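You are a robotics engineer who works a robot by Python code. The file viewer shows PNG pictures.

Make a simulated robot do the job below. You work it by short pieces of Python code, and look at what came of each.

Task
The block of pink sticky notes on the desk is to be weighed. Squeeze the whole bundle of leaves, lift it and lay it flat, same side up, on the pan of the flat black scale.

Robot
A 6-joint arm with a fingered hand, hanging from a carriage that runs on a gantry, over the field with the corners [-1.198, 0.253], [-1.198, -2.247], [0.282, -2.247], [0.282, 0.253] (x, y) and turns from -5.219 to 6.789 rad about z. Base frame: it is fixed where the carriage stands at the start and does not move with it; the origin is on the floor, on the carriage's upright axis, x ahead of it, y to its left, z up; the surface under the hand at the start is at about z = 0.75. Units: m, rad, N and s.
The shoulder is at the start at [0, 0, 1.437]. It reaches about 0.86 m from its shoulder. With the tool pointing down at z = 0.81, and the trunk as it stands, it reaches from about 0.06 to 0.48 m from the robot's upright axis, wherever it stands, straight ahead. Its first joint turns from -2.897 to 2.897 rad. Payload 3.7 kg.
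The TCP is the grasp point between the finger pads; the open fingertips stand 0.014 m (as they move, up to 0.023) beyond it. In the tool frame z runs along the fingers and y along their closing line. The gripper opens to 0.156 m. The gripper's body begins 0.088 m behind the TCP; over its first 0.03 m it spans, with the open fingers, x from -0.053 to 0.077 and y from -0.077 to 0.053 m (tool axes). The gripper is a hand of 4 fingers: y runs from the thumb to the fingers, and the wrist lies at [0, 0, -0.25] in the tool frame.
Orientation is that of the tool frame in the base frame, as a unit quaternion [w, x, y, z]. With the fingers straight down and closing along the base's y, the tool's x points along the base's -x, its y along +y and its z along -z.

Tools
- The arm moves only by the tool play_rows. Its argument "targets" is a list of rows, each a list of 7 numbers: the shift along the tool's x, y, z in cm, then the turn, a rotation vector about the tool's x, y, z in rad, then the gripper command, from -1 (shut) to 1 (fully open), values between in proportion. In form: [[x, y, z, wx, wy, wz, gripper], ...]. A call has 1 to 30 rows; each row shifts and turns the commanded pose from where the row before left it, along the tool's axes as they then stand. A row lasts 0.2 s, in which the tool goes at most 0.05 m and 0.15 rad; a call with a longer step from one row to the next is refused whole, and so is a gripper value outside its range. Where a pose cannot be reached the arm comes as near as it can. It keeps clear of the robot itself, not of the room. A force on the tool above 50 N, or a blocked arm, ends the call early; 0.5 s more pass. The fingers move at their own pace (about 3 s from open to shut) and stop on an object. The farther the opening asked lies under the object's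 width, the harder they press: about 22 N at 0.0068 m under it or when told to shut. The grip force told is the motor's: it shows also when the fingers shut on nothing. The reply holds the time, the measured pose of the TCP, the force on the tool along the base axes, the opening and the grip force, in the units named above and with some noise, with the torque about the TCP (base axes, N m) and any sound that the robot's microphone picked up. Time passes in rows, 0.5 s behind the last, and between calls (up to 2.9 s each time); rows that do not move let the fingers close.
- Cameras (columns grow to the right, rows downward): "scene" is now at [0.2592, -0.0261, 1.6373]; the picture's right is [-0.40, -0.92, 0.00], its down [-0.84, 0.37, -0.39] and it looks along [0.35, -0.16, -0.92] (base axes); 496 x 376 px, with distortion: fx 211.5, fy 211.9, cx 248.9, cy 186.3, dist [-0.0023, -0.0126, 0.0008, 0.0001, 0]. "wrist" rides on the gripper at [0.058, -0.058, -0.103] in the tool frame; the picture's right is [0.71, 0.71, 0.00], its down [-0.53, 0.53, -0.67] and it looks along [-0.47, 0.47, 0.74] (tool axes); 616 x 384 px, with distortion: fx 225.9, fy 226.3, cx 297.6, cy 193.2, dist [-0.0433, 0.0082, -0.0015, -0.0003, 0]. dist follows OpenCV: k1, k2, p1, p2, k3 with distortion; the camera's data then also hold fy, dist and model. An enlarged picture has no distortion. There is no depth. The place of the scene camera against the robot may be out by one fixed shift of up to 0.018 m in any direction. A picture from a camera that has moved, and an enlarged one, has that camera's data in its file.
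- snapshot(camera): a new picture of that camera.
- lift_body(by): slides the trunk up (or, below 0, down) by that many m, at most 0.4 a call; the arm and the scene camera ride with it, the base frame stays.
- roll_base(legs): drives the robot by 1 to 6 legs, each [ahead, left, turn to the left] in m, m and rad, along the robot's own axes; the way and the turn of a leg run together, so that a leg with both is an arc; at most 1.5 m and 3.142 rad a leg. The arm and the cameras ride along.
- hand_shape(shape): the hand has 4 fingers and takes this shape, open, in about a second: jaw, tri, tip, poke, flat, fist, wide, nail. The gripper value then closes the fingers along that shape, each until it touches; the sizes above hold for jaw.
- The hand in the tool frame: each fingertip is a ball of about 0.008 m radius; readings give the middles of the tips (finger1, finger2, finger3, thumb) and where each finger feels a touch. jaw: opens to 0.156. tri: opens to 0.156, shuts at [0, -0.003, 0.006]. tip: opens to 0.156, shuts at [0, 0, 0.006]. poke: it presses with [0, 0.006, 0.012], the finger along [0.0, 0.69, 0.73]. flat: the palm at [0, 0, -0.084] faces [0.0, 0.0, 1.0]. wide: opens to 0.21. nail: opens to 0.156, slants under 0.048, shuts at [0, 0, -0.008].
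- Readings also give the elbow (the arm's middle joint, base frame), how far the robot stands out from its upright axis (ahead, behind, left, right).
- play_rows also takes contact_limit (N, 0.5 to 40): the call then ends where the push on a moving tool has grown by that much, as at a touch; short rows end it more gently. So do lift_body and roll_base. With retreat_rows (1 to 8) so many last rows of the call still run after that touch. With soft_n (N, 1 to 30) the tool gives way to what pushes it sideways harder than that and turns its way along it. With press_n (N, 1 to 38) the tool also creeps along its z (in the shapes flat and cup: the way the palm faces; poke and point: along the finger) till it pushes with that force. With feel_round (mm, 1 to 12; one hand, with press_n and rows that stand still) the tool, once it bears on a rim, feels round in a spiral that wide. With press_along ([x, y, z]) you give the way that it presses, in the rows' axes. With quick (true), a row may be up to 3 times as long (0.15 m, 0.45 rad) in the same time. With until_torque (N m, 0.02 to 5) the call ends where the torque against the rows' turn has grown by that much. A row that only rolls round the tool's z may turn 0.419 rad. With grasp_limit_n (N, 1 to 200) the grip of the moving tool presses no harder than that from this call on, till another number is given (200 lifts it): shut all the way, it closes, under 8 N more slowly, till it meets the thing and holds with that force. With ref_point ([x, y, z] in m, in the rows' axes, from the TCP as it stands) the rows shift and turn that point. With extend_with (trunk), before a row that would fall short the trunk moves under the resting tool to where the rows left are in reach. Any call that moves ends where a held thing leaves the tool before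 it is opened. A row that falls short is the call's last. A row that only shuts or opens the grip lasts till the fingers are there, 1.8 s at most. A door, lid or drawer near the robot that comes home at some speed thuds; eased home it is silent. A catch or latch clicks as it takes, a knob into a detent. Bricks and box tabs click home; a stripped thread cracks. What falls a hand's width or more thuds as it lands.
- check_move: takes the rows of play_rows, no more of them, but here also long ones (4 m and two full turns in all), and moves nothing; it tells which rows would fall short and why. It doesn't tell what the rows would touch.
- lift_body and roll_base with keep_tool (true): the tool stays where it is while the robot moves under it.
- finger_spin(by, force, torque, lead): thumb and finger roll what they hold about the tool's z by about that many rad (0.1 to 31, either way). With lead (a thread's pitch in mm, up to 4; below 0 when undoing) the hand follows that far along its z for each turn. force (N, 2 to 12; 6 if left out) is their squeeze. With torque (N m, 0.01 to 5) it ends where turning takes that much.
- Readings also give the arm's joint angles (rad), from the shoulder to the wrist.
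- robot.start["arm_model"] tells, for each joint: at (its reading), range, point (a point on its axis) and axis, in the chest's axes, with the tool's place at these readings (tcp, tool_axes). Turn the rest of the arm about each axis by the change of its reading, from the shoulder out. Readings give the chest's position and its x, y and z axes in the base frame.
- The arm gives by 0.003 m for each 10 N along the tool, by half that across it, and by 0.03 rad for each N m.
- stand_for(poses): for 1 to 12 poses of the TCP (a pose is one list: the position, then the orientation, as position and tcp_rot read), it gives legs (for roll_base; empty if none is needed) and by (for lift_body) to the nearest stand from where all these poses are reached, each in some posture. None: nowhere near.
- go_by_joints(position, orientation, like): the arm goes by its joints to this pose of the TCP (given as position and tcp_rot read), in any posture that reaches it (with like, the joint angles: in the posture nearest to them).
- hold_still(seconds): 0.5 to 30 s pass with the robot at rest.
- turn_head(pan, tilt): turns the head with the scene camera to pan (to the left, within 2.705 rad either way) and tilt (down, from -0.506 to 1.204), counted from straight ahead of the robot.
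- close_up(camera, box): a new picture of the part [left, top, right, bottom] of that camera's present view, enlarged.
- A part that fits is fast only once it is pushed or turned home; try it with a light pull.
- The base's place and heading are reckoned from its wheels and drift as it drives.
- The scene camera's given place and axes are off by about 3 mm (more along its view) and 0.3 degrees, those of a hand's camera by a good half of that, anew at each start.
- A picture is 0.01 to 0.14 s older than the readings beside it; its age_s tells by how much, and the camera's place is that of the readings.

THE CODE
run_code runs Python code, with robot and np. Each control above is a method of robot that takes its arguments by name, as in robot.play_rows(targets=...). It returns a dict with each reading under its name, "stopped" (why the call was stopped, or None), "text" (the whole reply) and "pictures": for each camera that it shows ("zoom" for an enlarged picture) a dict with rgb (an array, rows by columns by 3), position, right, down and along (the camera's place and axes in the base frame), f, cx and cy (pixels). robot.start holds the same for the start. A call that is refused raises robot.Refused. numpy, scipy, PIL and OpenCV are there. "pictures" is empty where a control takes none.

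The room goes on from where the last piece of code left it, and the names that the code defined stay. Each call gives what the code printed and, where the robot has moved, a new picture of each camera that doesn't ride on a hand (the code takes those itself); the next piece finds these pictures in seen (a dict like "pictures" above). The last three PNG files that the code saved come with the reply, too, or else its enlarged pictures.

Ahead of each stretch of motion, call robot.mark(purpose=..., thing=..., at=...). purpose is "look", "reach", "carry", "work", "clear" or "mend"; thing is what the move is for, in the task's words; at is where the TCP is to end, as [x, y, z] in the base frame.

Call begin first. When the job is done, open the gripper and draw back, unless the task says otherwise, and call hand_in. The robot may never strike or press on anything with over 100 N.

Request:
begin()

```text
The code runs in /workdir/runs/start0.
t: 0.0
position: [0.5005, 0.0783, 1.0371]
tcp_rot: [0.0, 0.0, 1.0, -0.001]
wrist_force: [-0.8, 0.5, -0.3]
torque: [0.02, -0.01, 0.01]
grip_width: 0.1557
grip_force: 0.2
shape: jaw
fingertips: [[0.086, 0.0004, 0.0061], [0.0002, 0.0863, 0.0057], [-0.0853, 0.0004, 0.0061], [0.0012, -0.0859, 0.0063]]
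joint angles: [-0.155, 0.724, 0.0, 1.285, 0.0, -2.011, -1.415]
elbow: [0.2462, 0.0365, 1.207]
trunk travel left (down, up): [-0.504, 0.175]
robot x, y, heading: [0.003, -0.0015, 0.001]
stands out: [0.595, 0.094, 0.173, 0.094]
chest position: [0.0002, 0.0012, 1.4367]
chest axes: [[1.0, 0.0, 0.0], [0.0, 1.0, 0.0], [0.0, 0.0, 1.0]]
head pan, tilt: [-0.415, 1.175]
at 0 s; pictures: scene
```

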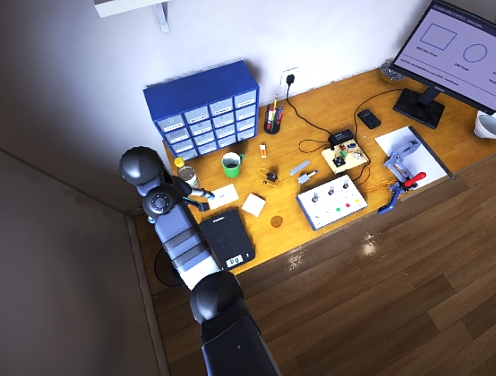

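```python
import numpy as np, cv2
from PIL import Image
print(robot.start.keys())
for k,v in robot.start.items():
    if k not in('pictures','text'): print(k, v)
p=robot.start['pictures']['scene']
print({k:v for k,v in p.items() if k!='rgb'})
z=robot.close_up(camera='scene', box=[180,160,300,280])
print(z.keys())
print({k:v for k,v in z['pictures']['zoom'].items() if k!='rgb'}, z['pictures']['zoom']['rgb'].shape)
Image.fromarray(z['pictures']['zoom']['rgb']).save('z1.png')
w=robot.snapshot(camera='wrist')
print({k:v for k,v in w['pictures']['wrist'].items() if k!='rgb'})
Image.fromarray(w['pictures']['wrist']['rgb']).save('w1.png')
```

```text
dict_keys(['stopped', 'text', 't', 'position', 'tcp_rot', 'wrist_force', 'torque', 'grip_width', 'grip_force', 'shape', 'fingertips', 'joint angles', 'elbow', 'trunk travel left (down, up)', 'robot x, y, heading', 'stands out', 'chest position', 'chest axes', 'head pan, tilt', 'pictures', 'arm_model'])
stopped None
t 0.0
position [0.5005, 0.0783, 1.0371]
tcp_rot [0.0, 0.0, 1.0, -0.001]
wrist_force [-0.8, 0.5, -0.3]
torque [0.02, -0.01, 0.01]
grip_width 0.1557
grip_force 0.2
shape jaw
fingertips [[0.086, 0.0004, 0.0061], [0.0002, 0.0863, 0.0057], [-0.0853, 0.0004, 0.0061], [0.0012, -0.0859, 0.0063]]
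joint angles [-0.155, 0.724, 0.0, 1.285, 0.0, -2.011, -1.415]
elbow [0.2462, 0.0365, 1.207]
trunk travel left (down, up) [-0.504, 0.175]
robot x, y, heading [0.003, -0.0015, 0.001]
stands out [0.595, 0.094, 0.173, 0.094]
chest position [0.0002, 0.0012, 1.4367]
chest axes [[1.0, 0.0, 0.0], [0.0, 1.0, 0.0], [0.0, 0.0, 1.0]]
head pan, tilt [-0.415, 1.175]
arm_model {'at': [-0.15481, 0.72518, 0.0, 1.28509, 0.0, -2.0101, -1.41599], 'range': [[-2.86234, 2.86234], [-1.15192, 2.16421], [0.0, 0.0], [0.03491, 2.56563], [-1.46608, 1.46608], [-2.00713, 2.00713], [-3.00197, 3.00197]], 'point': [[0.0, 0.0, 0.0984], [0.0, 0.0, 0.0], [0.0667, 0.0104, -0.0762], [0.2484, 0.0387, -0.2307], [0.4352, 0.0679, -0.1806], [0.5006, 0.0781, -0.1495], [0.5006, 0.0781, -0.2195]], 'axis': [[0.0, 0.0, -1.0], [0.1541, -0.9881, 0.0], [0.0, 0.0, 0.0], [0.1541, -0.9881, 0.0], [0.4204, 0.0656, -0.905], [0.1542, -0.988, 0.0], [0.0003, 0.0, -1.0]], 'slides': [False, False, False, False, False, False, False], 'tcp': [0.5007, 0.0781, -0.3998], 'tool_axes': [[-1.0, 0.0, -0.0003], [0.0, 1.0, 0.0], [0.0003, 0.0, -1.0]]}
{'position': array([ 0.2592, -0.0261,  1.6373]), 'right': array([-0.403 , -0.9152,  0.    ]), 'down': array([-0.8442,  0.3717, -0.3861]), 'along': array([ 0.3534, -0.1556, -0.9225]), 'f': 211.5, 'cx': 248.9, 'cy': 186.3, 'fy': 211.9, 'dist': array([-0.0023, -0.0126,  0.0008,  0.0001,  0.    ]), 'model': 'radial', 'age_s': 0.048}
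dict_keys(['stopped', 'text', '3.13 times; it has an f, cx and cy of its own', 'pictures'])
{'position': array([ 0.2592, -0.0261,  1.6373]), 'right': array([-0.403 , -0.9152,  0.    ]), 'down': array([-0.8442,  0.3717, -0.3861]), 'along': array([ 0.3534, -0.1556, -0.9225]), 'f': 662.1, 'cx': 275.9, 'cy': 82.2, 'age_s': 0.048} (375, 496, 3)
{'position': array([0.443 , 0.0194, 1.141 ]), 'right': array([-7.064e-01,  7.078e-01, -6.000e-04]), 'down': array([0.526 , 0.5255, 0.6687]), 'along': array([ 0.4735,  0.4721, -0.7436]), 'f': 225.9, 'cx': 297.6, 'cy': 193.2, 'fy': 226.3, 'dist': array([-0.0433,  0.0082, -0.0015, -0.0003,  0.    ]), 'model': 'radial', 'age_s': 0.036}
at 0 s; pictures: z1.png, w1.png
```

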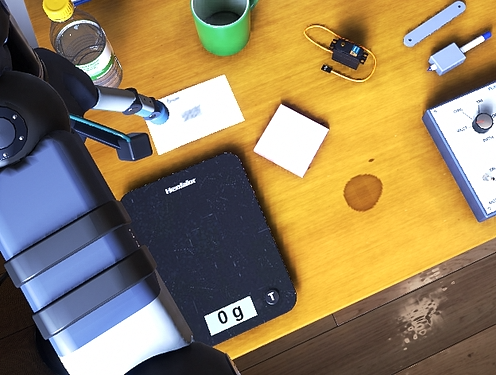

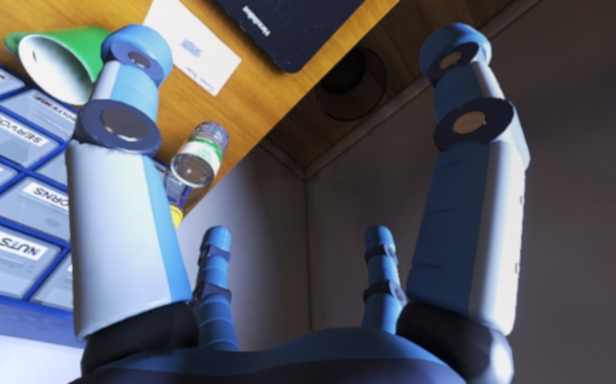

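```python
Z={}
for n,b in dict(block=[224,182,286,229],scale=[185,195,285,280], all=[160,130,380,297]).items():
    z=robot.close_up(camera='scene', box=b)['pictures']['zoom']
    Z[n]=z
    print(n,{k:v for k,v in z.items() if k in('f','cx','cy')}, z['rgb'].shape)
    Image.fromarray(z['rgb']).resize((z['rgb'].shape[1]*2,z['rgb'].shape[0]*2),Image.BICUBIC).save(n+'.png')
```

```text
block {'f': 1690.0, 'cx': 199.2, 'cy': 34.5} (375, 496, 3)
scale {'f': 935.1, 'cx': 309.3, 'cy': -38.6} (375, 496, 3)
all {'f': 473.5, 'cx': 200.1, 'cy': 126.4} (375, 496, 3)
at 0 s; pictures: block.png, scale.png, all.png
```

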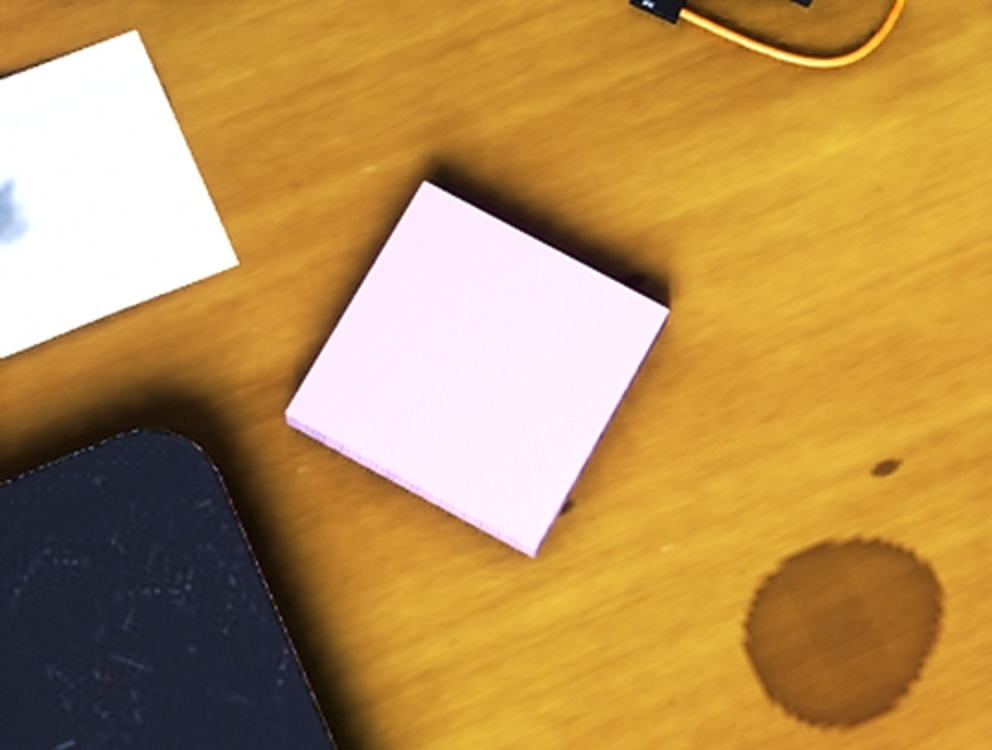

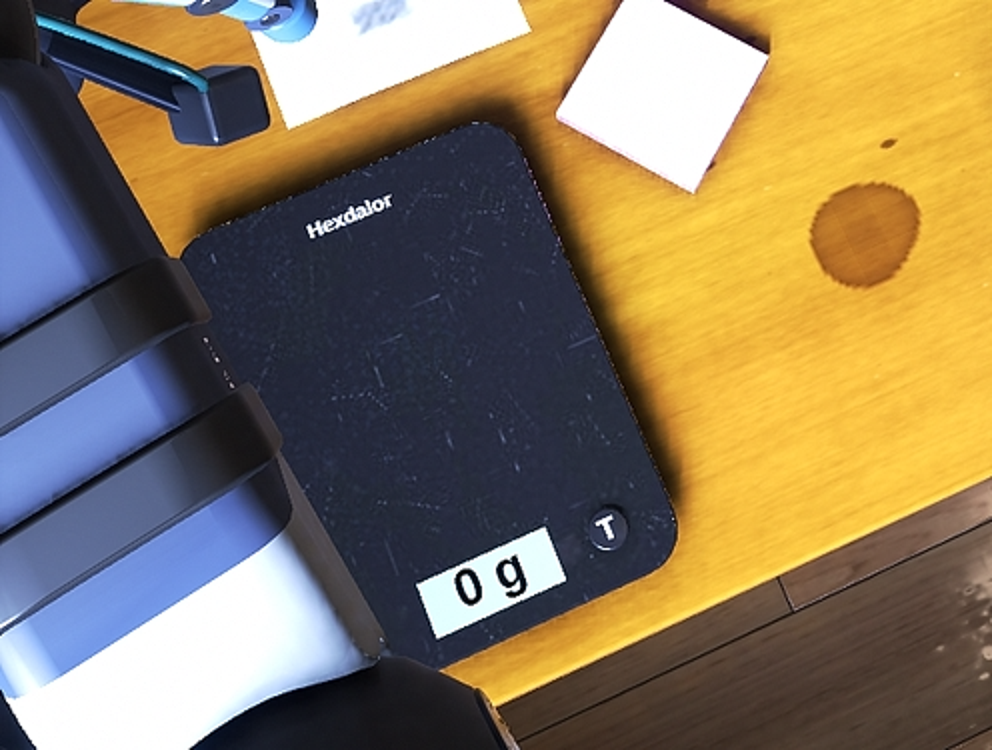

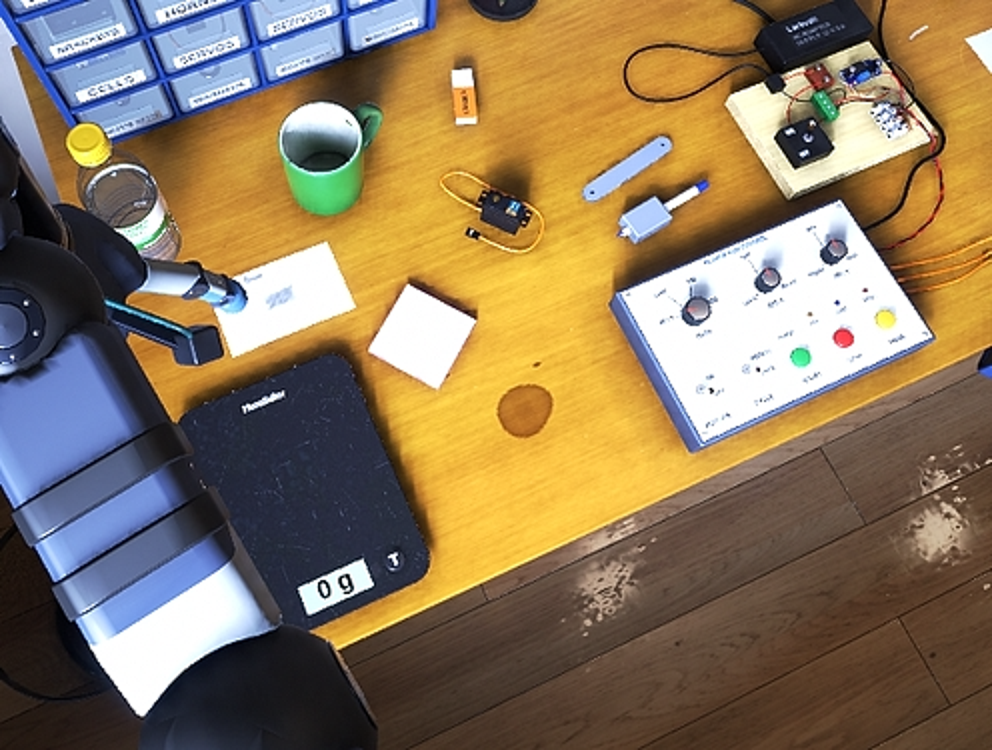

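```python
def ray(p,u,v):
    if 'dist' in p and p.get('dist') is not None:
        K=np.array([[p['f'],0,p['cx']],[0,p.get('fy',p['f']),p['cy']],[0,0,1]])
        x,y=cv2.undistortPoints(np.array([[[u,v]]],float),K,np.array(p['dist'],float))[0,0]
    else:
        x=(u-p['cx'])/p['f']; y=(v-p['cy'])/p['f']
    d=np.array(p['right'])*x+np.array(p['down'])*y+np.array(p['along'])
    return np.array(p['position']),d/np.linalg.norm(d)
def onz(p,u,v,z):
    o,d=ray(p,u,v); return o+d*(z-o[2])/d[2]
def proj(p,P):
    q=np.array(P)-p['position']; c=np.array([q@p['right'],q@p['down'],q@p['along']])
    if p.get('dist') is not None:
        K=np.array([[p['f'],0,p['cx']],[0,p.get('fy',p['f']),p['cy']],[0,0,1]])
        return cv2.projectPoints(c[None],np.zeros(3),np.zeros(3),K,np.array(p['dist'],float))[0][0,0]
    return np.array([p['f']*c[0]/c[2]+p['cx'],p['f']*c[1]/c[2]+p['cy']])
h=lambda u:(u+0.5)/2-0.5
top=[(425,181),(669,311),(536,545),(286,411)]
for zt in (0.76,0.765,0.77):
    C=np.array([onz(Z['block'],h(u),h(v),zt) for u,v in top])
    print(zt,C.round(4),C.mean(0),[np.linalg.norm(C[i]-C[(i+1)%4]).round(4) for i in range(4)],[np.degrees(np.arctan2(*(C[(i+1)%4]-C[i])[1::-1])).round(1) for i in range(4)])
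print([onz(Z['block'],h(u),h(v),0.75).round(4) for u,v in [(288,424),(534,558)]])
for n,(u,v) in dict(fr=(505,112),nr=(690,555),fl=(172,245),T=(607,528),d1=(417,584),d2=(546,528),d3=(566,579),d4=(436,638),logo=(349,215)).items():
    print(n,onz(Z['scale'],h(u),h(v),0.77).round(4))
for n,(u,v) in dict(mug=(325,190),servo=(505,212),servoplug=(472,234),box1=(612,303),box2=(692,450),bottle=(150,240),card1=(328,242),card2=(355,307),card3=(232,357),edge1=(340,648),edge2=(980,350)).items():
    print(n,onz(Z['all'],h(u),h(v),0.75).round(4))
wp=w['pictures']['wrist']
for n,(u,v) in dict(c2=(241,60),c3=(214,96),logo=(255,22)).items():
    print(n,onz(wp,u,v,0.75).round(4))
Image.fromarray(wp['rgb'][0:150,120:420]).resize((1200,600),Image.BICUBIC).save('w1c.png')
```

```text
0.76 [[ 0.5617 -0.1672  0.76  ]
 [ 0.5001 -0.2128  0.76  ]
 [ 0.4553 -0.1522  0.76  ]
 [ 0.5161 -0.1059  0.76  ]] [ 0.5082789  -0.15952866  0.76      ] [np.float64(0.0766), np.float64(0.0754), np.float64(0.0765), np.float64(0.0764)] [np.float64(-143.5), np.float64(126.5), np.float64(37.3), np.float64(-53.4)]
0.765 [[ 0.5599 -0.1664  0.765 ]
 [ 0.4987 -0.2117  0.765 ]
 [ 0.4541 -0.1515  0.765 ]
 [ 0.5146 -0.1055  0.765 ]] [ 0.50685932 -0.15876821  0.765     ] [np.float64(0.0762), np.float64(0.0749), np.float64(0.076), np.float64(0.0759)] [np.float64(-143.5), np.float64(126.5), np.float64(37.3), np.float64(-53.4)]
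0.77 [[ 0.5582 -0.1656  0.77  ]
 [ 0.4973 -0.2107  0.77  ]
 [ 0.453  -0.1508  0.77  ]
 [ 0.5132 -0.105   0.77  ]] [ 0.50543975 -0.15800776  0.77      ] [np.float64(0.0757), np.float64(0.0745), np.float64(0.0756), np.float64(0.0755)] [np.float64(-143.5), np.float64(126.5), np.float64(37.3), np.float64(-53.4)]
[array([ 0.5154, -0.1059,  0.75  ]), array([ 0.4545, -0.1517,  0.75  ])]
fr [ 0.5233 -0.0823  0.77  ]
nr [ 0.3028 -0.0794  0.77  ]
fl [0.5263 0.0854 0.77  ]
T [ 0.328  -0.0505  0.77  ]
d1 [0.3401 0.035  0.77  ]
d2 [ 0.3389 -0.0258  0.77  ]
d3 [ 0.3157 -0.0255  0.77  ]
d4 [0.3161 0.0355 0.77  ]
logo [0.5063 0.0044 0.77  ]
mug [ 0.6966 -0.1323  0.75  ]
servo [ 0.598  -0.2932  0.75  ]
servoplug [ 0.5893 -0.2512  0.75  ]
box1 [ 0.4655 -0.3464  0.75  ]
box2 [ 0.3071 -0.3446  0.75  ]
bottle [0.7158 0.0527 0.75  ]
card1 [ 0.6405 -0.1129  0.75  ]
card2 [ 0.5645 -0.111   0.75  ]
card3 [0.5652 0.0182 0.75  ]
edge1 [0.2816 0.0214 0.75  ]
edge2 [ 0.2783 -0.651   0.75  ]
c2 [0.5591 0.0121 0.75  ]
c3 [0.6358 0.0114 0.75  ]
logo [ 0.5061 -0.0023  0.75  ]
at 0 s; pictures: w1c.png
```

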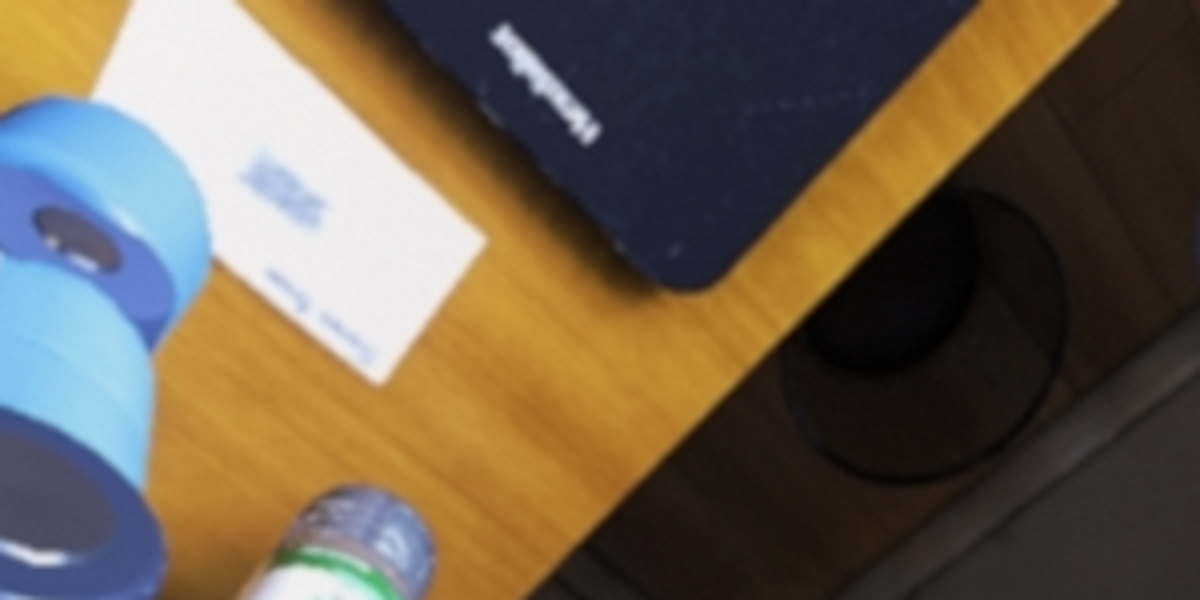

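```python
from scipy.spatial.transform import Rotation as Rot
def Rq(q): return Rot.from_quat([q[1],q[2],q[3],q[0]])
def qR(R):
    x,y,z,w_=R.as_quat(); return [w_,x,y,z]
R0=Rot.from_matrix(np.diag([-1.,1,-1]))
def Ryaw(deg): return Rot.from_euler('z',deg,degrees=True)*R0
Rg=Ryaw(36.8)
poses=[[0.501,-0.165,0.84]+qR(Rg),[0.501,-0.165,0.762]+qR(Rg),[0.425,-0.004,0.815]+qR(Rg),[0.425,-0.004,0.783]+qR(Rg)]
r=robot.stand_for(poses=[[float(x) for x in p_] for p_ in poses]); print(r['text'])
# own planar check
def ik(r_,dz):
    L1,L2=0.3412,0.2678
    d2=r_**2+dz**2; c=(d2-L1**2-L2**2)/(2*L1*L2)
    if c>1: return None
    e=np.arccos(c); a1=np.arctan2(dz,r_)-np.arctan2(L2*np.sin(e),L1+L2*np.cos(e))
    return np.degrees(e).round(1), np.degrees(a1+e).round(1)
print('start',ik(0.5067,-0.1495))
for H in (1.27,1.28,1.29):
    print(H,[ik(np.hypot(p_[0],p_[1]),p_[2]+0.25-H) for p_ in poses])
```

```text
legs: [[0.15, -0.075, 0.0]]
by: -0.1
start (np.float64(60.1), np.float64(17.6))
1.27 [(np.float64(47.9), np.float64(8.2)), (np.float64(31.0), np.float64(-8.7)), (np.float64(79.1), np.float64(19.5)), (np.float64(74.6), np.float64(13.4))]
1.28 [(np.float64(46.3), np.float64(6.3)), (np.float64(27.6), np.float64(-11.4)), (np.float64(77.8), np.float64(17.6)), (np.float64(73.0), np.float64(11.4))]
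1.29 [(np.float64(44.6), np.float64(4.4)), (np.float64(23.7), np.float64(-14.5)), (np.float64(76.3), np.float64(15.7)), (np.float64(71.3), np.float64(9.4))]
at 0 s; pictures: scene
```

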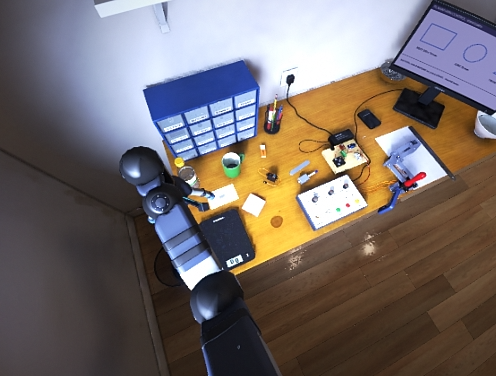

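```python
def show(r):
    print(r['text'])
robot.mark(purpose='reach', thing='block of pink sticky notes', at=[0.501,-0.163,0.765])
r=robot.roll_base(legs=[[0.0,-0.24,0.0]]); show(r)
wA=robot.snapshot(camera='wrist')['pictures']['wrist']
r=robot.lift_body(by=-0.165); show(r)
wB=robot.snapshot(camera='wrist')['pictures']['wrist']
Image.fromarray(wA['rgb']).resize((1232,768),Image.BICUBIC).save('wA.png')
Image.fromarray(wB['rgb']).resize((1232,768),Image.BICUBIC).save('wB.png')
```

```text
t: 1.9
position: [0.5003, -0.1593, 1.0375]
tcp_rot: [0.0, 0.0, 1.0, -0.001]
wrist_force: [1.3, -0.3, -0.8]
torque: [0.0, 0.02, 0.0]
grip_width: 0.1557
grip_force: 0.1
shape: jaw
fingertips: [[0.086, 0.0004, 0.0061], [0.0002, 0.0863, 0.0057], [-0.0853, 0.0004, 0.0061], [0.0012, -0.0859, 0.0063]]
joint angles: [-0.155, 0.724, 0.0, 1.285, 0.0, -2.011, -1.415]
elbow: [0.2451, -0.1975, 1.2056]
trunk travel left (down, up): [-0.504, 0.175]
robot x, y, heading: [0.0029, -0.2358, 0.002]
stands out: [0.595, 0.094, 0.173, 0.094]
chest position: [0.0003, -0.2384, 1.4363]
chest axes: [[1.0, 0.0, 0.0], [0.0, 1.0, 0.0], [0.0, 0.0, 1.0]]
head pan, tilt: [-0.415, 1.175]
t: 4.5
position: [0.5015, -0.1604, 0.874]
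tcp_rot: [0.0, 0.0, 1.0, -0.001]
wrist_force: [-0.5, -0.5, 0.2]
torque: [-0.02, 0.01, 0.0]
grip_width: 0.1557
grip_force: 0.0
shape: jaw
fingertips: [[0.086, 0.0004, 0.0061], [0.0002, 0.0863, 0.0057], [-0.0853, 0.0004, 0.0061], [0.0012, -0.0859, 0.0063]]
joint angles: [-0.155, 0.726, 0.0, 1.286, 0.0, -2.011, -1.415]
elbow: [0.2465, -0.198, 1.0407]
trunk travel left (down, up): [-0.339, 0.34]
robot x, y, heading: [0.0009, -0.2378, -0.006]
stands out: [0.596, 0.094, 0.173, 0.094]
chest position: [0.0003, -0.2381, 1.2718]
chest axes: [[1.0, -0.0001, 0.0], [0.0001, 1.0, 0.0], [0.0, 0.0, 1.0]]
head pan, tilt: [-0.415, 1.175]
at 4 s; pictures: scene, wA.png, wB.png
```

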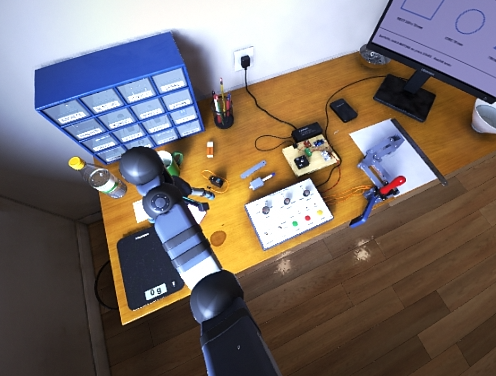

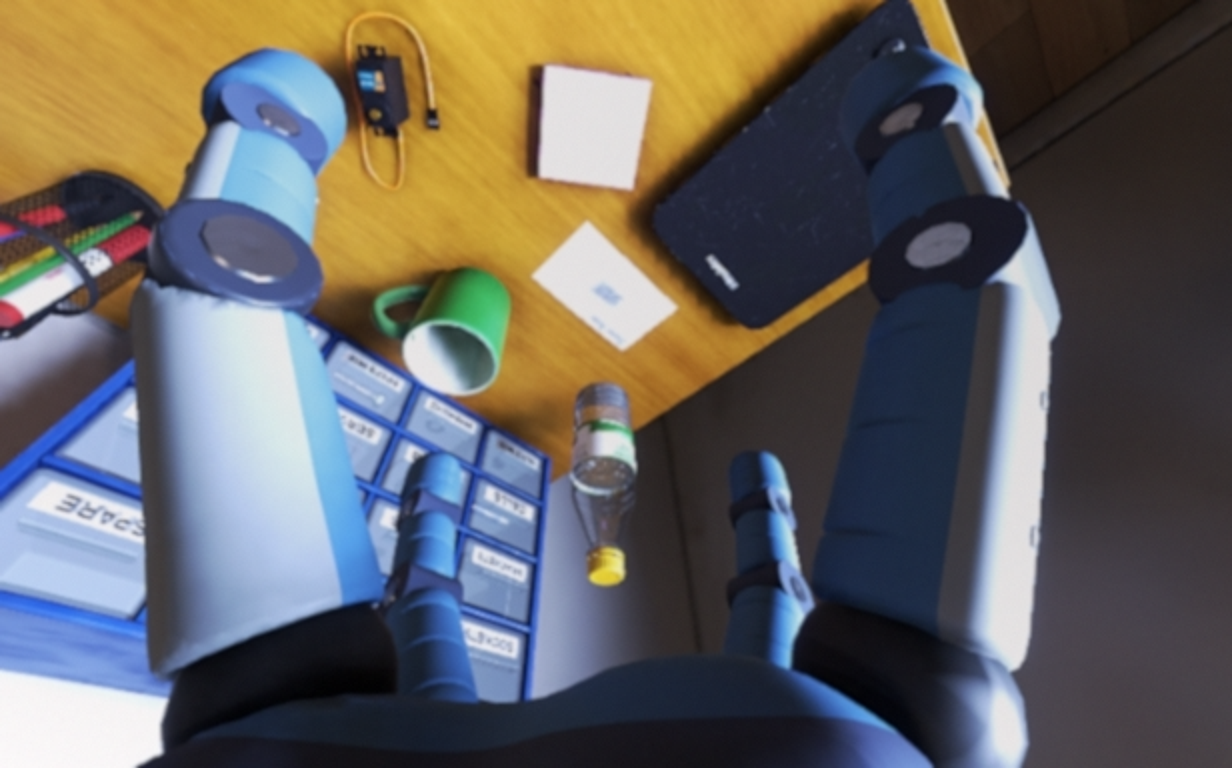

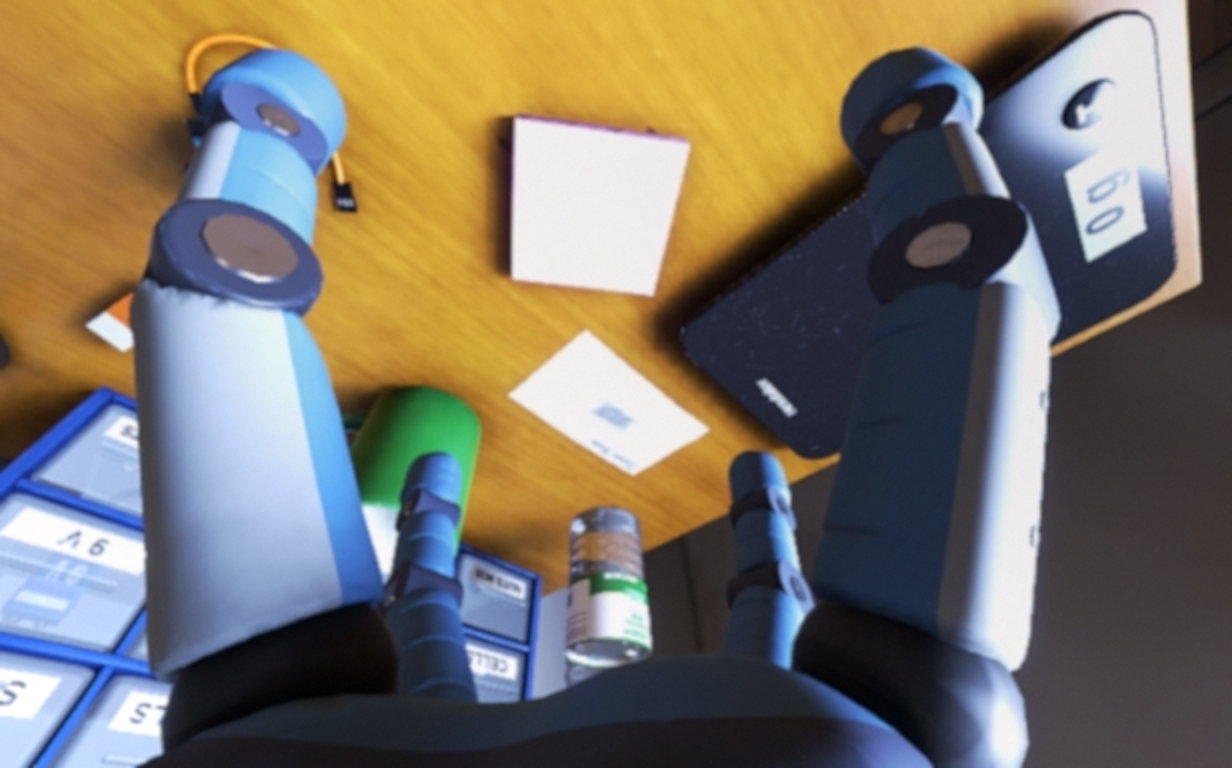

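```python
def tri(obs):
    A=np.zeros((3,3));b=np.zeros(3)
    for p,u,v in obs:
        o,d=ray(p,u,v); M=np.eye(3)-np.outer(d,d); A+=M; b+=M@o
    P=np.linalg.solve(A,b)
    return P,[np.round(proj(p,P)-[u,v],1) for p,u,v in obs]
cA=[(543,66),(651,80),(633,189),(538,177)]
cB=[(514,118),(690,143),(654,295),(511,279)]
for a,b in zip(cA,cB):
    print('block',tri([(wA,h(a[0]),h(a[1])),(wB,h(b[0]),h(b[1]))]))
kA=[(587,221),(678,308),(622,351),(532,276)]
kB=[(587,329),(710,429),(634,476),(509,396)]
kW=[None,(241.3,59.7),(214.8,96),None]
for a,b,c in zip(kA,kB,kW):
    o=[(wA,h(a[0]),h(a[1])),(wB,h(b[0]),h(b[1]))]
    if c: o.append((wp,*c))
    print('card',tri(o))
print('logo',tri([(wA,h(722),h(273)),(wB,h(777),h(398)),(wp,256,21)]))
for zt in (0.758,0.763,0.768):
    C=np.array([onz(wB,h(u),h(v),zt) for u,v in cB])
    print(zt,C.mean(0),[np.linalg.norm(C[i]-C[(i+1)%4]).round(4) for i in range(4)],[np.degrees(np.arctan2(*(C[(i+1)%4]-C[i])[1::-1])).round(1) for i in range(4)])
zb=robot.close_up(camera='wrist',box=[230,40,370,165])['pictures']['zoom']
Image.fromarray(zb['rgb']).resize((zb['rgb'].shape[1]*2,zb['rgb'].shape[0]*2),Image.BICUBIC).save('zb.png')
print({k:v for k,v in zb.items() if k!='rgb'})
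zs=robot.close_up(camera='scene',box=[100,205,210,325])['pictures']['zoom']
Image.fromarray(zs['rgb']).resize((zs['rgb'].shape[1]*2,zs['rgb'].shape[0]*2),Image.BICUBIC).save('zs.png')
```

```text
block (array([ 0.49769987, -0.21371058,  0.74944031]), [array([0.3, 0.3]), array([-0.6, -0.5])])
block (array([ 0.44781952, -0.15665812,  0.77243606]), [array([ 0.1, -0.1]), array([-0.3,  0.2])])
block (array([ 0.50694552, -0.1086569 ,  0.76522403]), [array([ 0.2, -0. ]), array([-0.3,  0.1])])
block (array([ 0.55472281, -0.16812264,  0.7627699 ]), [array([0.4, 0.1]), array([-0.6, -0.2])])
card (array([ 0.55612861, -0.11176283,  0.74966029]), [array([0.6, 0. ]), array([-0.9, -0. ])])
card (array([0.55515922, 0.01257014, 0.75254432]), [array([-0.2,  0.2]), array([-1.1,  0.8]), array([ 1.2, -1.1])])
card (array([0.63049205, 0.01275745, 0.75401748]), [array([0.3, 0.4]), array([-1.3,  0.4]), array([ 0.9, -0.9])])
card (array([ 0.62929071, -0.11314611,  0.75463866]), [array([0.4, 0.1]), array([-0.6, -0.1])])
logo (array([ 4.98604594e-01, -4.83473875e-04,  7.71894204e-01]), [array([-0.4, -0. ]), array([-1.,  1.]), array([ 1.3, -1.2])])
0.758 [ 0.5023461  -0.15918737  0.758     ] [np.float64(0.0773), np.float64(0.0772), np.float64(0.0782), np.float64(0.0773)] [np.float64(127.9), np.float64(38.0), np.float64(-52.1), np.float64(-142.7)]
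0.763 [ 0.50094587 -0.16054111  0.763     ] [np.float64(0.0755), np.float64(0.0755), np.float64(0.0765), np.float64(0.0756)] [np.float64(127.9), np.float64(38.0), np.float64(-52.1), np.float64(-142.7)]
0.768 [ 0.49954563 -0.16189485  0.768     ] [np.float64(0.0738), np.float64(0.0737), np.float64(0.0747), np.float64(0.0738)] [np.float64(127.9), np.float64(38.0), np.float64(-52.1), np.float64(-142.7)]
{'position': array([ 0.4411, -0.2184,  0.9767]), 'right': array([-7.087e-01,  7.055e-01,  1.000e-04]), 'down': array([0.5251, 0.5273, 0.668 ]), 'along': array([ 0.4712,  0.4734, -0.7442]), 'f': 680.2, 'cx': 300.3, 'cy': 469.6, 'age_s': 0.035}
at 4 s; pictures: zb.png, zs.png
```

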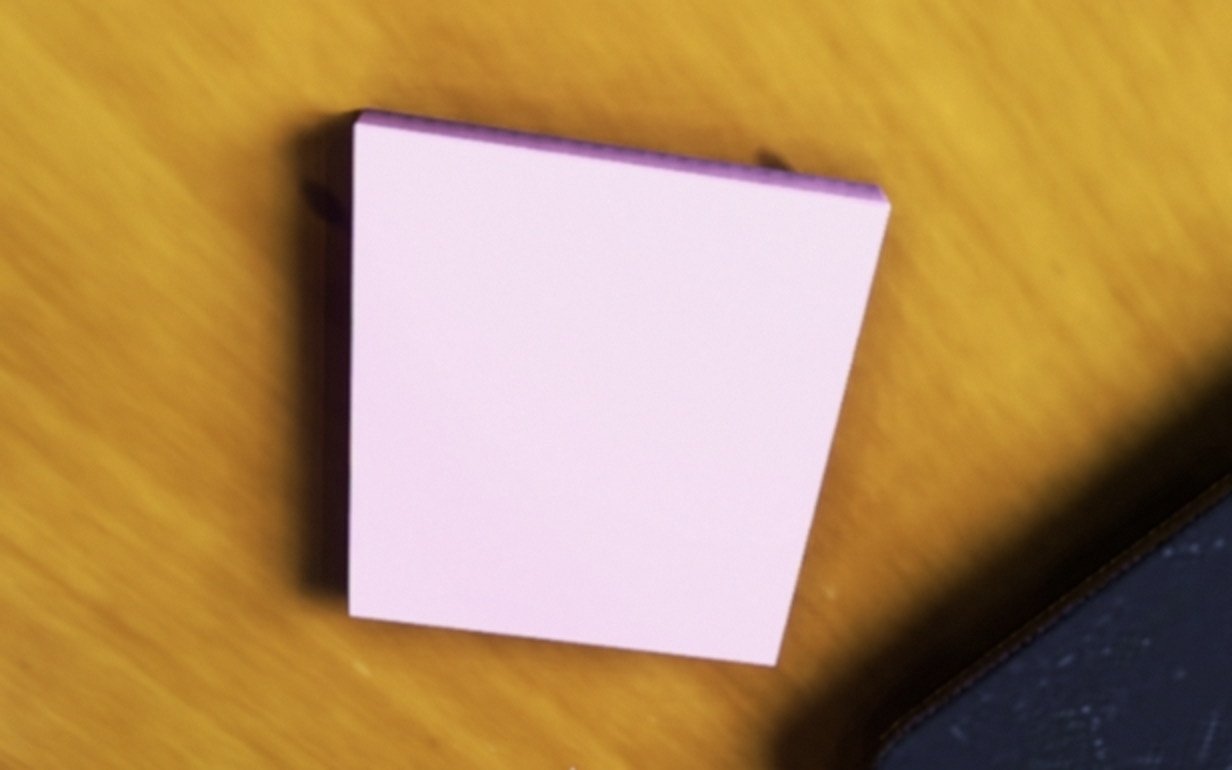

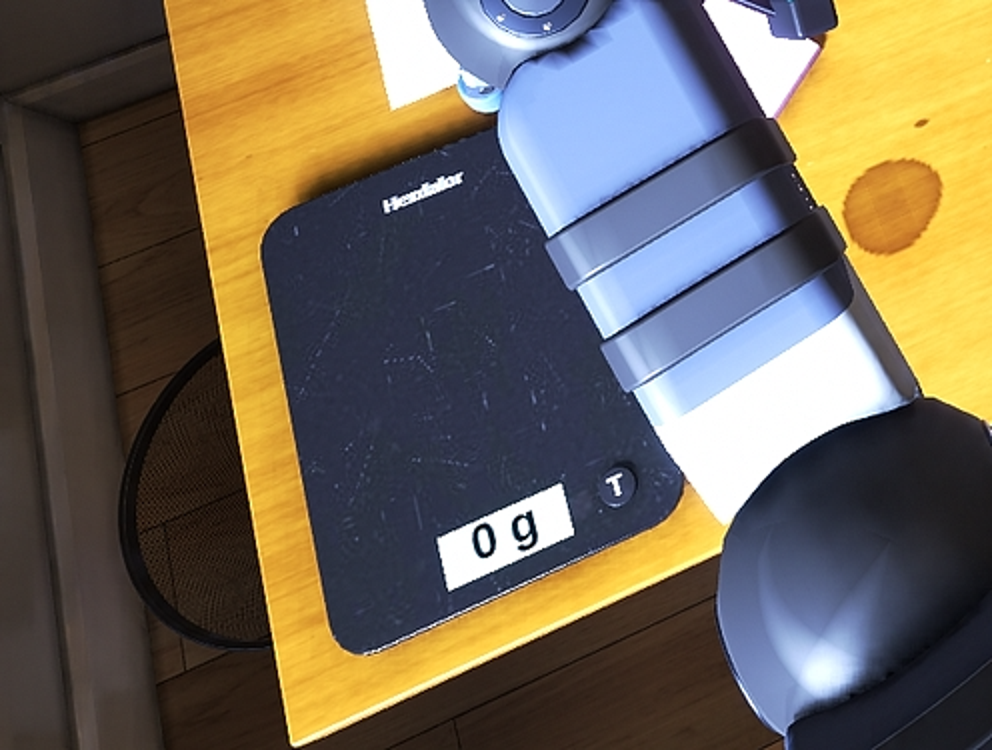

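```python
cz=[(355,124),(890,205),(776,666),(349,615)]
bz=[(364,108),(880,186)]
for zt in (0.760,0.762,0.764):
    C=np.array([onz(zb,h(u),h(v),zt) for u,v in cz])
    print(zt,C.mean(0),[np.linalg.norm(C[i]-C[(i+1)%4]).round(4) for i in range(4)],[np.degrees(np.arctan2(*(C[(i+1)%4]-C[i])[1::-1])).round(1) for i in range(4)])
    for i in range(2):
        zz=np.linspace(0.73,zt,300); e=[np.linalg.norm(proj(zb,[C[i][0],C[i][1],z_])-[h(bz[i][0]),h(bz[i][1])]) for z_ in zz]
        print('  thick',zt-zz[np.argmin(e)],min(e))
for n,a,b in [('T',(607,528),(617,486)),('d1',(417,584),(437,537)),('d2',(546,528),(564,484)),('d3',(566,579),(575,534)),('d4',(436,638),(447,591)),('logo',(349,215),(423,192))]:
    print(n,tri([(Z['scale'],h(a[0]),h(a[1])),(zs,h(b[0]),h(b[1]))]))
print('card',tri([(Z['scale'],h(288),h(128)),(zs,h(391),h(110))]))
print('stain',tri([(Z['scale'],h(888),h(144)),(zs,h(921),h(123))]))
for u,v in [(1064,172),(1085,262),(1146,232),(1090,103)]: print(onz(wB,h(u),h(v),0.771))
def pose(r): return np.array(r['position']),Rq(r['tcp_rot'])
def rows_for(P0,Ra,way):
    # way: list of (P,R,grip) absolute poses, one per row
    out=[];P=np.array(P0,float);R=Ra
    for Pn,Rn,g in way:
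        d=R.inv().apply(np.array(Pn)-P)*100; wv=(R.inv()*Rn).as_rotvec()
        out.append([float(x) for x in (*d,*wv,g)]); P=np.array(Pn,float);R=Rn
    return out
gcmd=lambda wd: 2*wd/0.156-1
P0,Ra=pose(r)
Rg=Ryaw(37.5)
Pg=np.array([0.5012,-0.1605,0.800])
n=7; way=[]
for i in range(1,n+1):
    s=i/n; s2=s*s*(3-2*s)*0.5+0.5*s
    way.append((P0+(Pg-P0)*s2, Ra*Rot.from_rotvec((Ra.inv()*Rg).as_rotvec()*s2), gcmd(0.100)))
rows=rows_for(P0,Ra,way); print(np.round(rows,3))
print(robot.check_move(targets=rows+[[0,0,4,0,0,0,gcmd(0.1)]])['text'])
```

```text
0.76 [ 0.50191707 -0.15916531  0.76      ] [np.float64(0.0766), np.float64(0.0763), np.float64(0.0768), np.float64(0.0763)] [np.float64(127.5), np.float64(37.6), np.float64(-52.5), np.float64(-142.6)]
  thick 0.010234113712374593 0.29308304767579085
  thick 0.010334448160535081 0.5275504399413801
0.762 [ 0.50135577 -0.159712    0.762     ] [np.float64(0.0759), np.float64(0.0756), np.float64(0.0761), np.float64(0.0756)] [np.float64(127.5), np.float64(37.6), np.float64(-52.5), np.float64(-142.6)]
  thick 0.010060200668896346 0.2945102271855346
  thick 0.010274247491638855 0.528922286485296
0.764 [ 0.50079447 -0.1602587   0.764     ] [np.float64(0.0752), np.float64(0.0749), np.float64(0.0754), np.float64(0.0749)] [np.float64(127.5), np.float64(37.6), np.float64(-52.5), np.float64(-142.6)]
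  thick 0.010006688963210664 0.29174504649222105
  thick 0.010120401337792684 0.5279479381887235
T (array([ 0.32728177, -0.05021011,  0.7816836 ]), [array([-0.1, -0.3]), array([0.1, 0.3])])
d1 (array([0.33981396, 0.03417222, 0.7812196 ]), [array([-0.3, -1. ]), array([0.2, 0.9])])
d2 (array([ 0.33859588, -0.02583942,  0.77793461]), [array([-0.2, -0.6]), array([0.1, 0.5])])
d3 (array([ 0.31532503, -0.02554278,  0.77965956]), [array([-0.1, -0.4]), array([0.1, 0.4])])
d4 (array([0.31576929, 0.03465788, 0.78213233]), [array([-0.2, -0.6]), array([0.1, 0.5])])
logo (array([0.50339727, 0.00393668, 0.78125979]), [array([-0.1, -0.4]), array([0.1, 0.4])])
card (array([0.56021351, 0.0164198 , 0.76478363]), [array([-0.1, -0.5]), array([0.1, 0.4])])
stain (array([ 0.43709001, -0.24637552,  0.76161113]), [array([-0.2, -0.8]), array([0.2, 0.7])])
[ 0.33440542 -0.03116098  0.771     ]
[0.33509365 0.02824524 0.771     ]
[0.31002978 0.03069108 0.771     ]
[ 0.32112763 -0.05507759  0.771     ]
[[ 3.000e-03  0.000e+00  7.340e-01 -0.000e+00 -0.000e+00 -6.500e-02
   2.820e-01]
 [ 4.000e-03  1.000e-03  1.057e+00 -0.000e+00 -0.000e+00 -9.300e-02
   2.820e-01]
 [ 5.000e-03  1.000e-03  1.251e+00 -0.000e+00 -0.000e+00 -1.110e-01
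   2.820e-01]
 [ 5.000e-03  1.000e-03  1.316e+00 -0.000e+00 -0.000e+00 -1.160e-01
   2.820e-01]
 [ 5.000e-03  1.000e-03  1.251e+00 -0.000e+00 -0.000e+00 -1.110e-01
   2.820e-01]
 [ 4.000e-03  1.000e-03  1.057e+00 -0.000e+00 -0.000e+00 -9.300e-02
   2.820e-01]
 [ 3.000e-03  1.000e-03  7.340e-01 -0.000e+00 -0.000e+00 -6.500e-02
   2.820e-01]]
every row is in reach
fingertips at the last pose, as now bent (base frame): [[0.432, -0.212, 0.752], [0.448, -0.091, 0.753], [0.569, -0.107, 0.753], [0.553, -0.228, 0.752]]
at 4 s; pictures: scene
```

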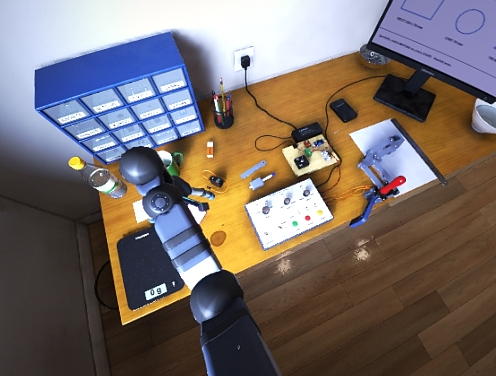

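```python
r=robot.play_rows(targets=rows); show(r)
wC=robot.snapshot(camera='wrist')['pictures']['wrist']
Image.fromarray(wC['rgb']).resize((1232,768),Image.BICUBIC).save('wC.png')
zc=robot.close_up(camera='wrist',box=[150,50,450,270])['pictures']['zoom']
Image.fromarray(zc['rgb']).resize((zc['rgb'].shape[1]*2,zc['rgb'].shape[0]*2),Image.BICUBIC).save('zc.png')
```

```text
t: 6.3
position: [0.5003, -0.1604, 0.7988]
tcp_rot: [0.0, -0.323, 0.946, 0.002]
wrist_force: [-0.3, 0.7, 0.1]
torque: [0.0, -0.01, 0.01]
grip_width: 0.0985
grip_force: 0.0
shape: jaw
fingertips: [[0.0555, -0.0002, 0.0064], [-0.0002, 0.0565, 0.0059], [-0.0557, -0.0006, 0.0057], [0.0009, -0.058, 0.0062]]
joint angles: [-0.155, 0.674, 0.0, 1.1, 0.017, -1.775, -2.091]
elbow: [0.2365, -0.2013, 1.0293]
joints allow a turn about the tool's z of: [5.061, -0.873]
trunk travel left (down, up): [-0.339, 0.34]
robot x, y, heading: [0.0009, -0.2378, -0.006]
stands out: [0.572, 0.094, 0.15, 0.094]
chest position: [0.0003, -0.2382, 1.2718]
chest axes: [[1.0, -0.0001, 0.0], [0.0001, 1.0, -0.0001], [0.0, 0.0001, 1.0]]
head pan, tilt: [-0.415, 1.175]
at 6 s; pictures: scene, wC.png, zc.png
```

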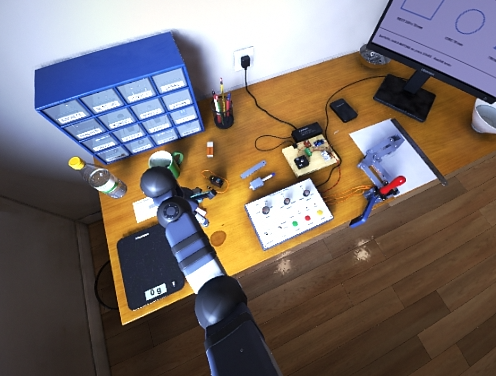

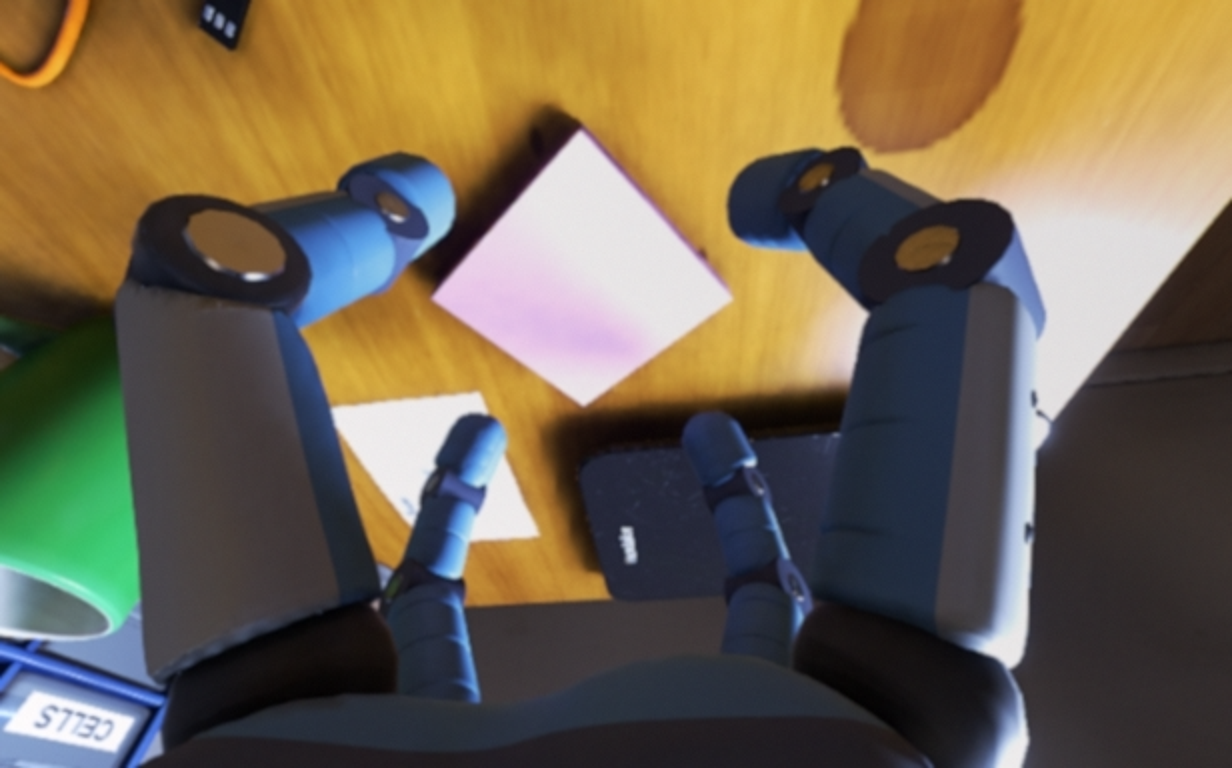

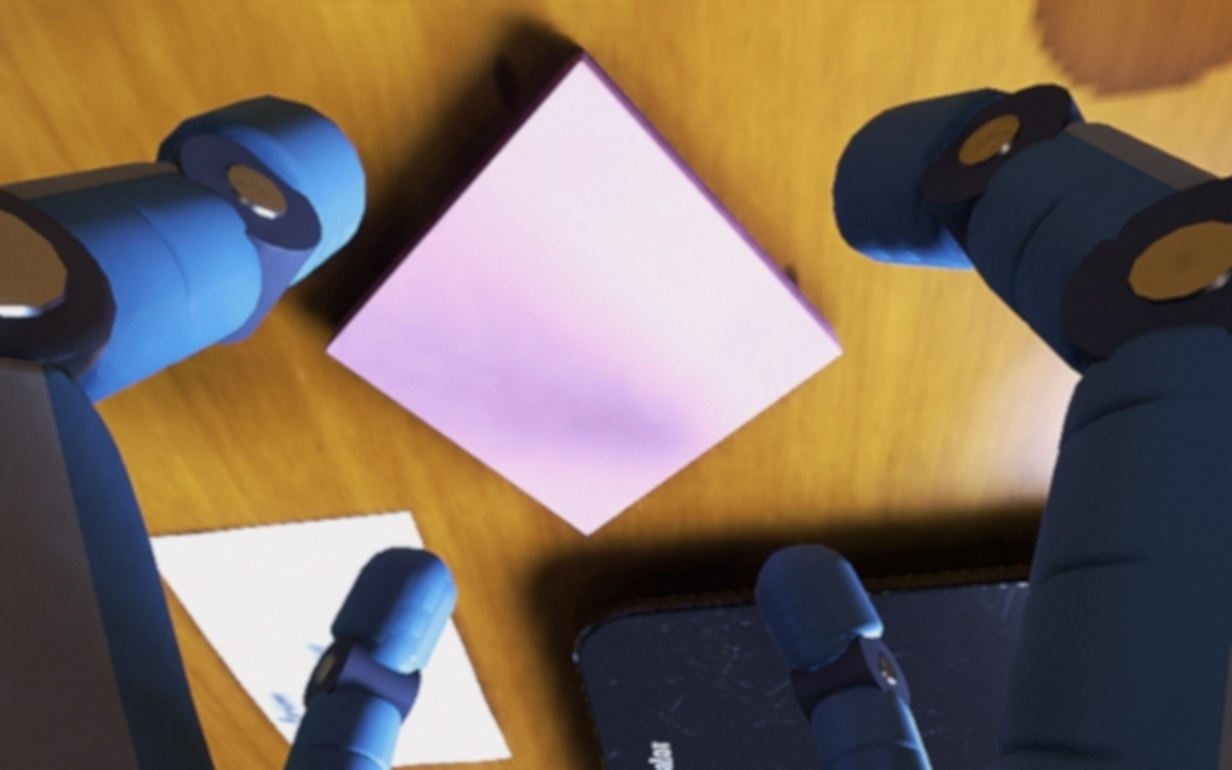

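```python
cc=[(583,57),(843,351),(588,536),(327,351)]
for a,b in zip(cz,cc): print(tri([(zb,h(a[0]),h(a[1])),(zc,h(b[0]),h(b[1]))]))
P0,Ra=pose(r)
for zt in (0.759,0.761,0.763):
    C=np.array([onz(zc,h(u),h(v),zt) for u,v in cc])
    print(zt,C.mean(0),Ra.inv().apply(C.mean(0)-P0).round(4),[np.linalg.norm(C[i]-C[(i+1)%4]).round(4) for i in range(4)],[np.degrees(np.arctan2(*(C[(i+1)%4]-C[i])[1::-1])).round(1) for i in range(4)])
print(Ra.as_matrix().round(4))
print('logo',tri([(wA,h(722),h(273)),(wB,h(777),h(398)),(wC,h(628),h(545))]))
```

```text
(array([ 0.49521792, -0.21269466,  0.75931607]), [array([0.1, 0.4]), array([ 0.2, -0.3])])
(array([ 0.44866678, -0.15145017,  0.7589668 ]), [array([-0.2,  1.3]), array([ 0.6, -0.7])])
(array([ 0.50947958, -0.10495071,  0.75966411]), [array([-0.7,  1.5]), array([ 0.9, -0.7])])
(array([ 0.55515455, -0.16669143,  0.76158669]), [array([-0.6,  1. ]), array([ 0.9, -0.5])])
0.759 [ 0.50280063 -0.15818575  0.759     ] [-0.0033  0.0001  0.0398] [np.float64(0.0769), np.float64(0.0774), np.float64(0.077), np.float64(0.0777)] [np.float64(127.1), np.float64(37.7), np.float64(-52.7), np.float64(-142.4)]
0.761 [ 0.50259343 -0.15936847  0.761     ] [-0.0024 -0.0007  0.0378] [np.float64(0.0758), np.float64(0.0763), np.float64(0.076), np.float64(0.0766)] [np.float64(127.1), np.float64(37.7), np.float64(-52.7), np.float64(-142.4)]
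0.763 [ 0.50238623 -0.1605512   0.763     ] [-0.0015 -0.0015  0.0358] [np.float64(0.0748), np.float64(0.0752), np.float64(0.0749), np.float64(0.0755)] [np.float64(127.1), np.float64(37.7), np.float64(-52.7), np.float64(-142.4)]
[[-0.7912 -0.6116 -0.0013]
 [-0.6116  0.7912  0.0038]
 [-0.0013  0.0038 -1.    ]]
logo (array([0.4988208 , 0.00294226, 0.76772013]), [array([0.1, 0.2]), array([-0.8,  0.2]), array([ 0.7, -0.2])])
at 6 s; pictures: none, as the robot has not moved
```

```python
robot.mark(purpose='reach', thing='block of pink sticky notes', at=[0.502,-0.1595,0.765])
g=gcmd(0.100)
d=Ra.inv().apply([0.0017,0.0009,0])*100
rows=[[d[0]/2,d[1]/2,1.2,0,0,0,g],[d[0]/2,d[1]/2,1.1,0,0,0,g],[0,0,0.5,0,0,0,g]]+[[0,0,0.2,0,0,0,g]]*5
r=robot.play_rows(targets=[[float(x) for x in q] for q in rows],contact_limit=3); show(r)
wD=robot.snapshot(camera='wrist')['pictures']['wrist']
zd=robot.close_up(camera='wrist',box=[150,60,450,280])['pictures']['zoom']
Image.fromarray(zd['rgb']).resize((zd['rgb'].shape[1]*2,zd['rgb'].shape[0]*2),Image.BICUBIC).save('zd.png')
```

```text
t: 8.8
position: [0.5026, -0.1591, 0.7657]
tcp_rot: [0.001, -0.323, 0.946, 0.002]
wrist_force: [0.3, -0.2, 0.3]
torque: [0.01, 0.03, 0.0]
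grip_width: 0.1006
grip_force: 0.1
shape: jaw
fingertips: [[0.0586, 0.001, 0.0066], [-0.0001, 0.0578, 0.0074], [-0.0581, -0.0006, 0.0068], [0.0008, -0.0586, 0.0069]]
touch: [[0.0594, -0.0036, 0.0157], -, -, -]
joint angles: [-0.162, 0.684, 0.0, 0.96, 0.049, -1.644, -2.114]
elbow: [0.2402, -0.1994, 1.0314]
joints allow a turn about the tool's z of: [5.236, -1.047]
trunk travel left (down, up): [-0.339, 0.34]
robot x, y, heading: [0.0009, -0.2378, -0.006]
stands out: [0.575, 0.094, 0.151, 0.094]
chest position: [0.0003, -0.2381, 1.2718]
chest axes: [[1.0, -0.0001, 0.0], [0.0001, 1.0, 0.0], [0.0, 0.0, 1.0]]
head pan, tilt: [-0.415, 1.175]
stopped in row 8: the force on the tool changed by as much as was asked; the commanded pose now lies on the row's line, as far along as the tool got
at 9 s; pictures: scene, zd.png
```

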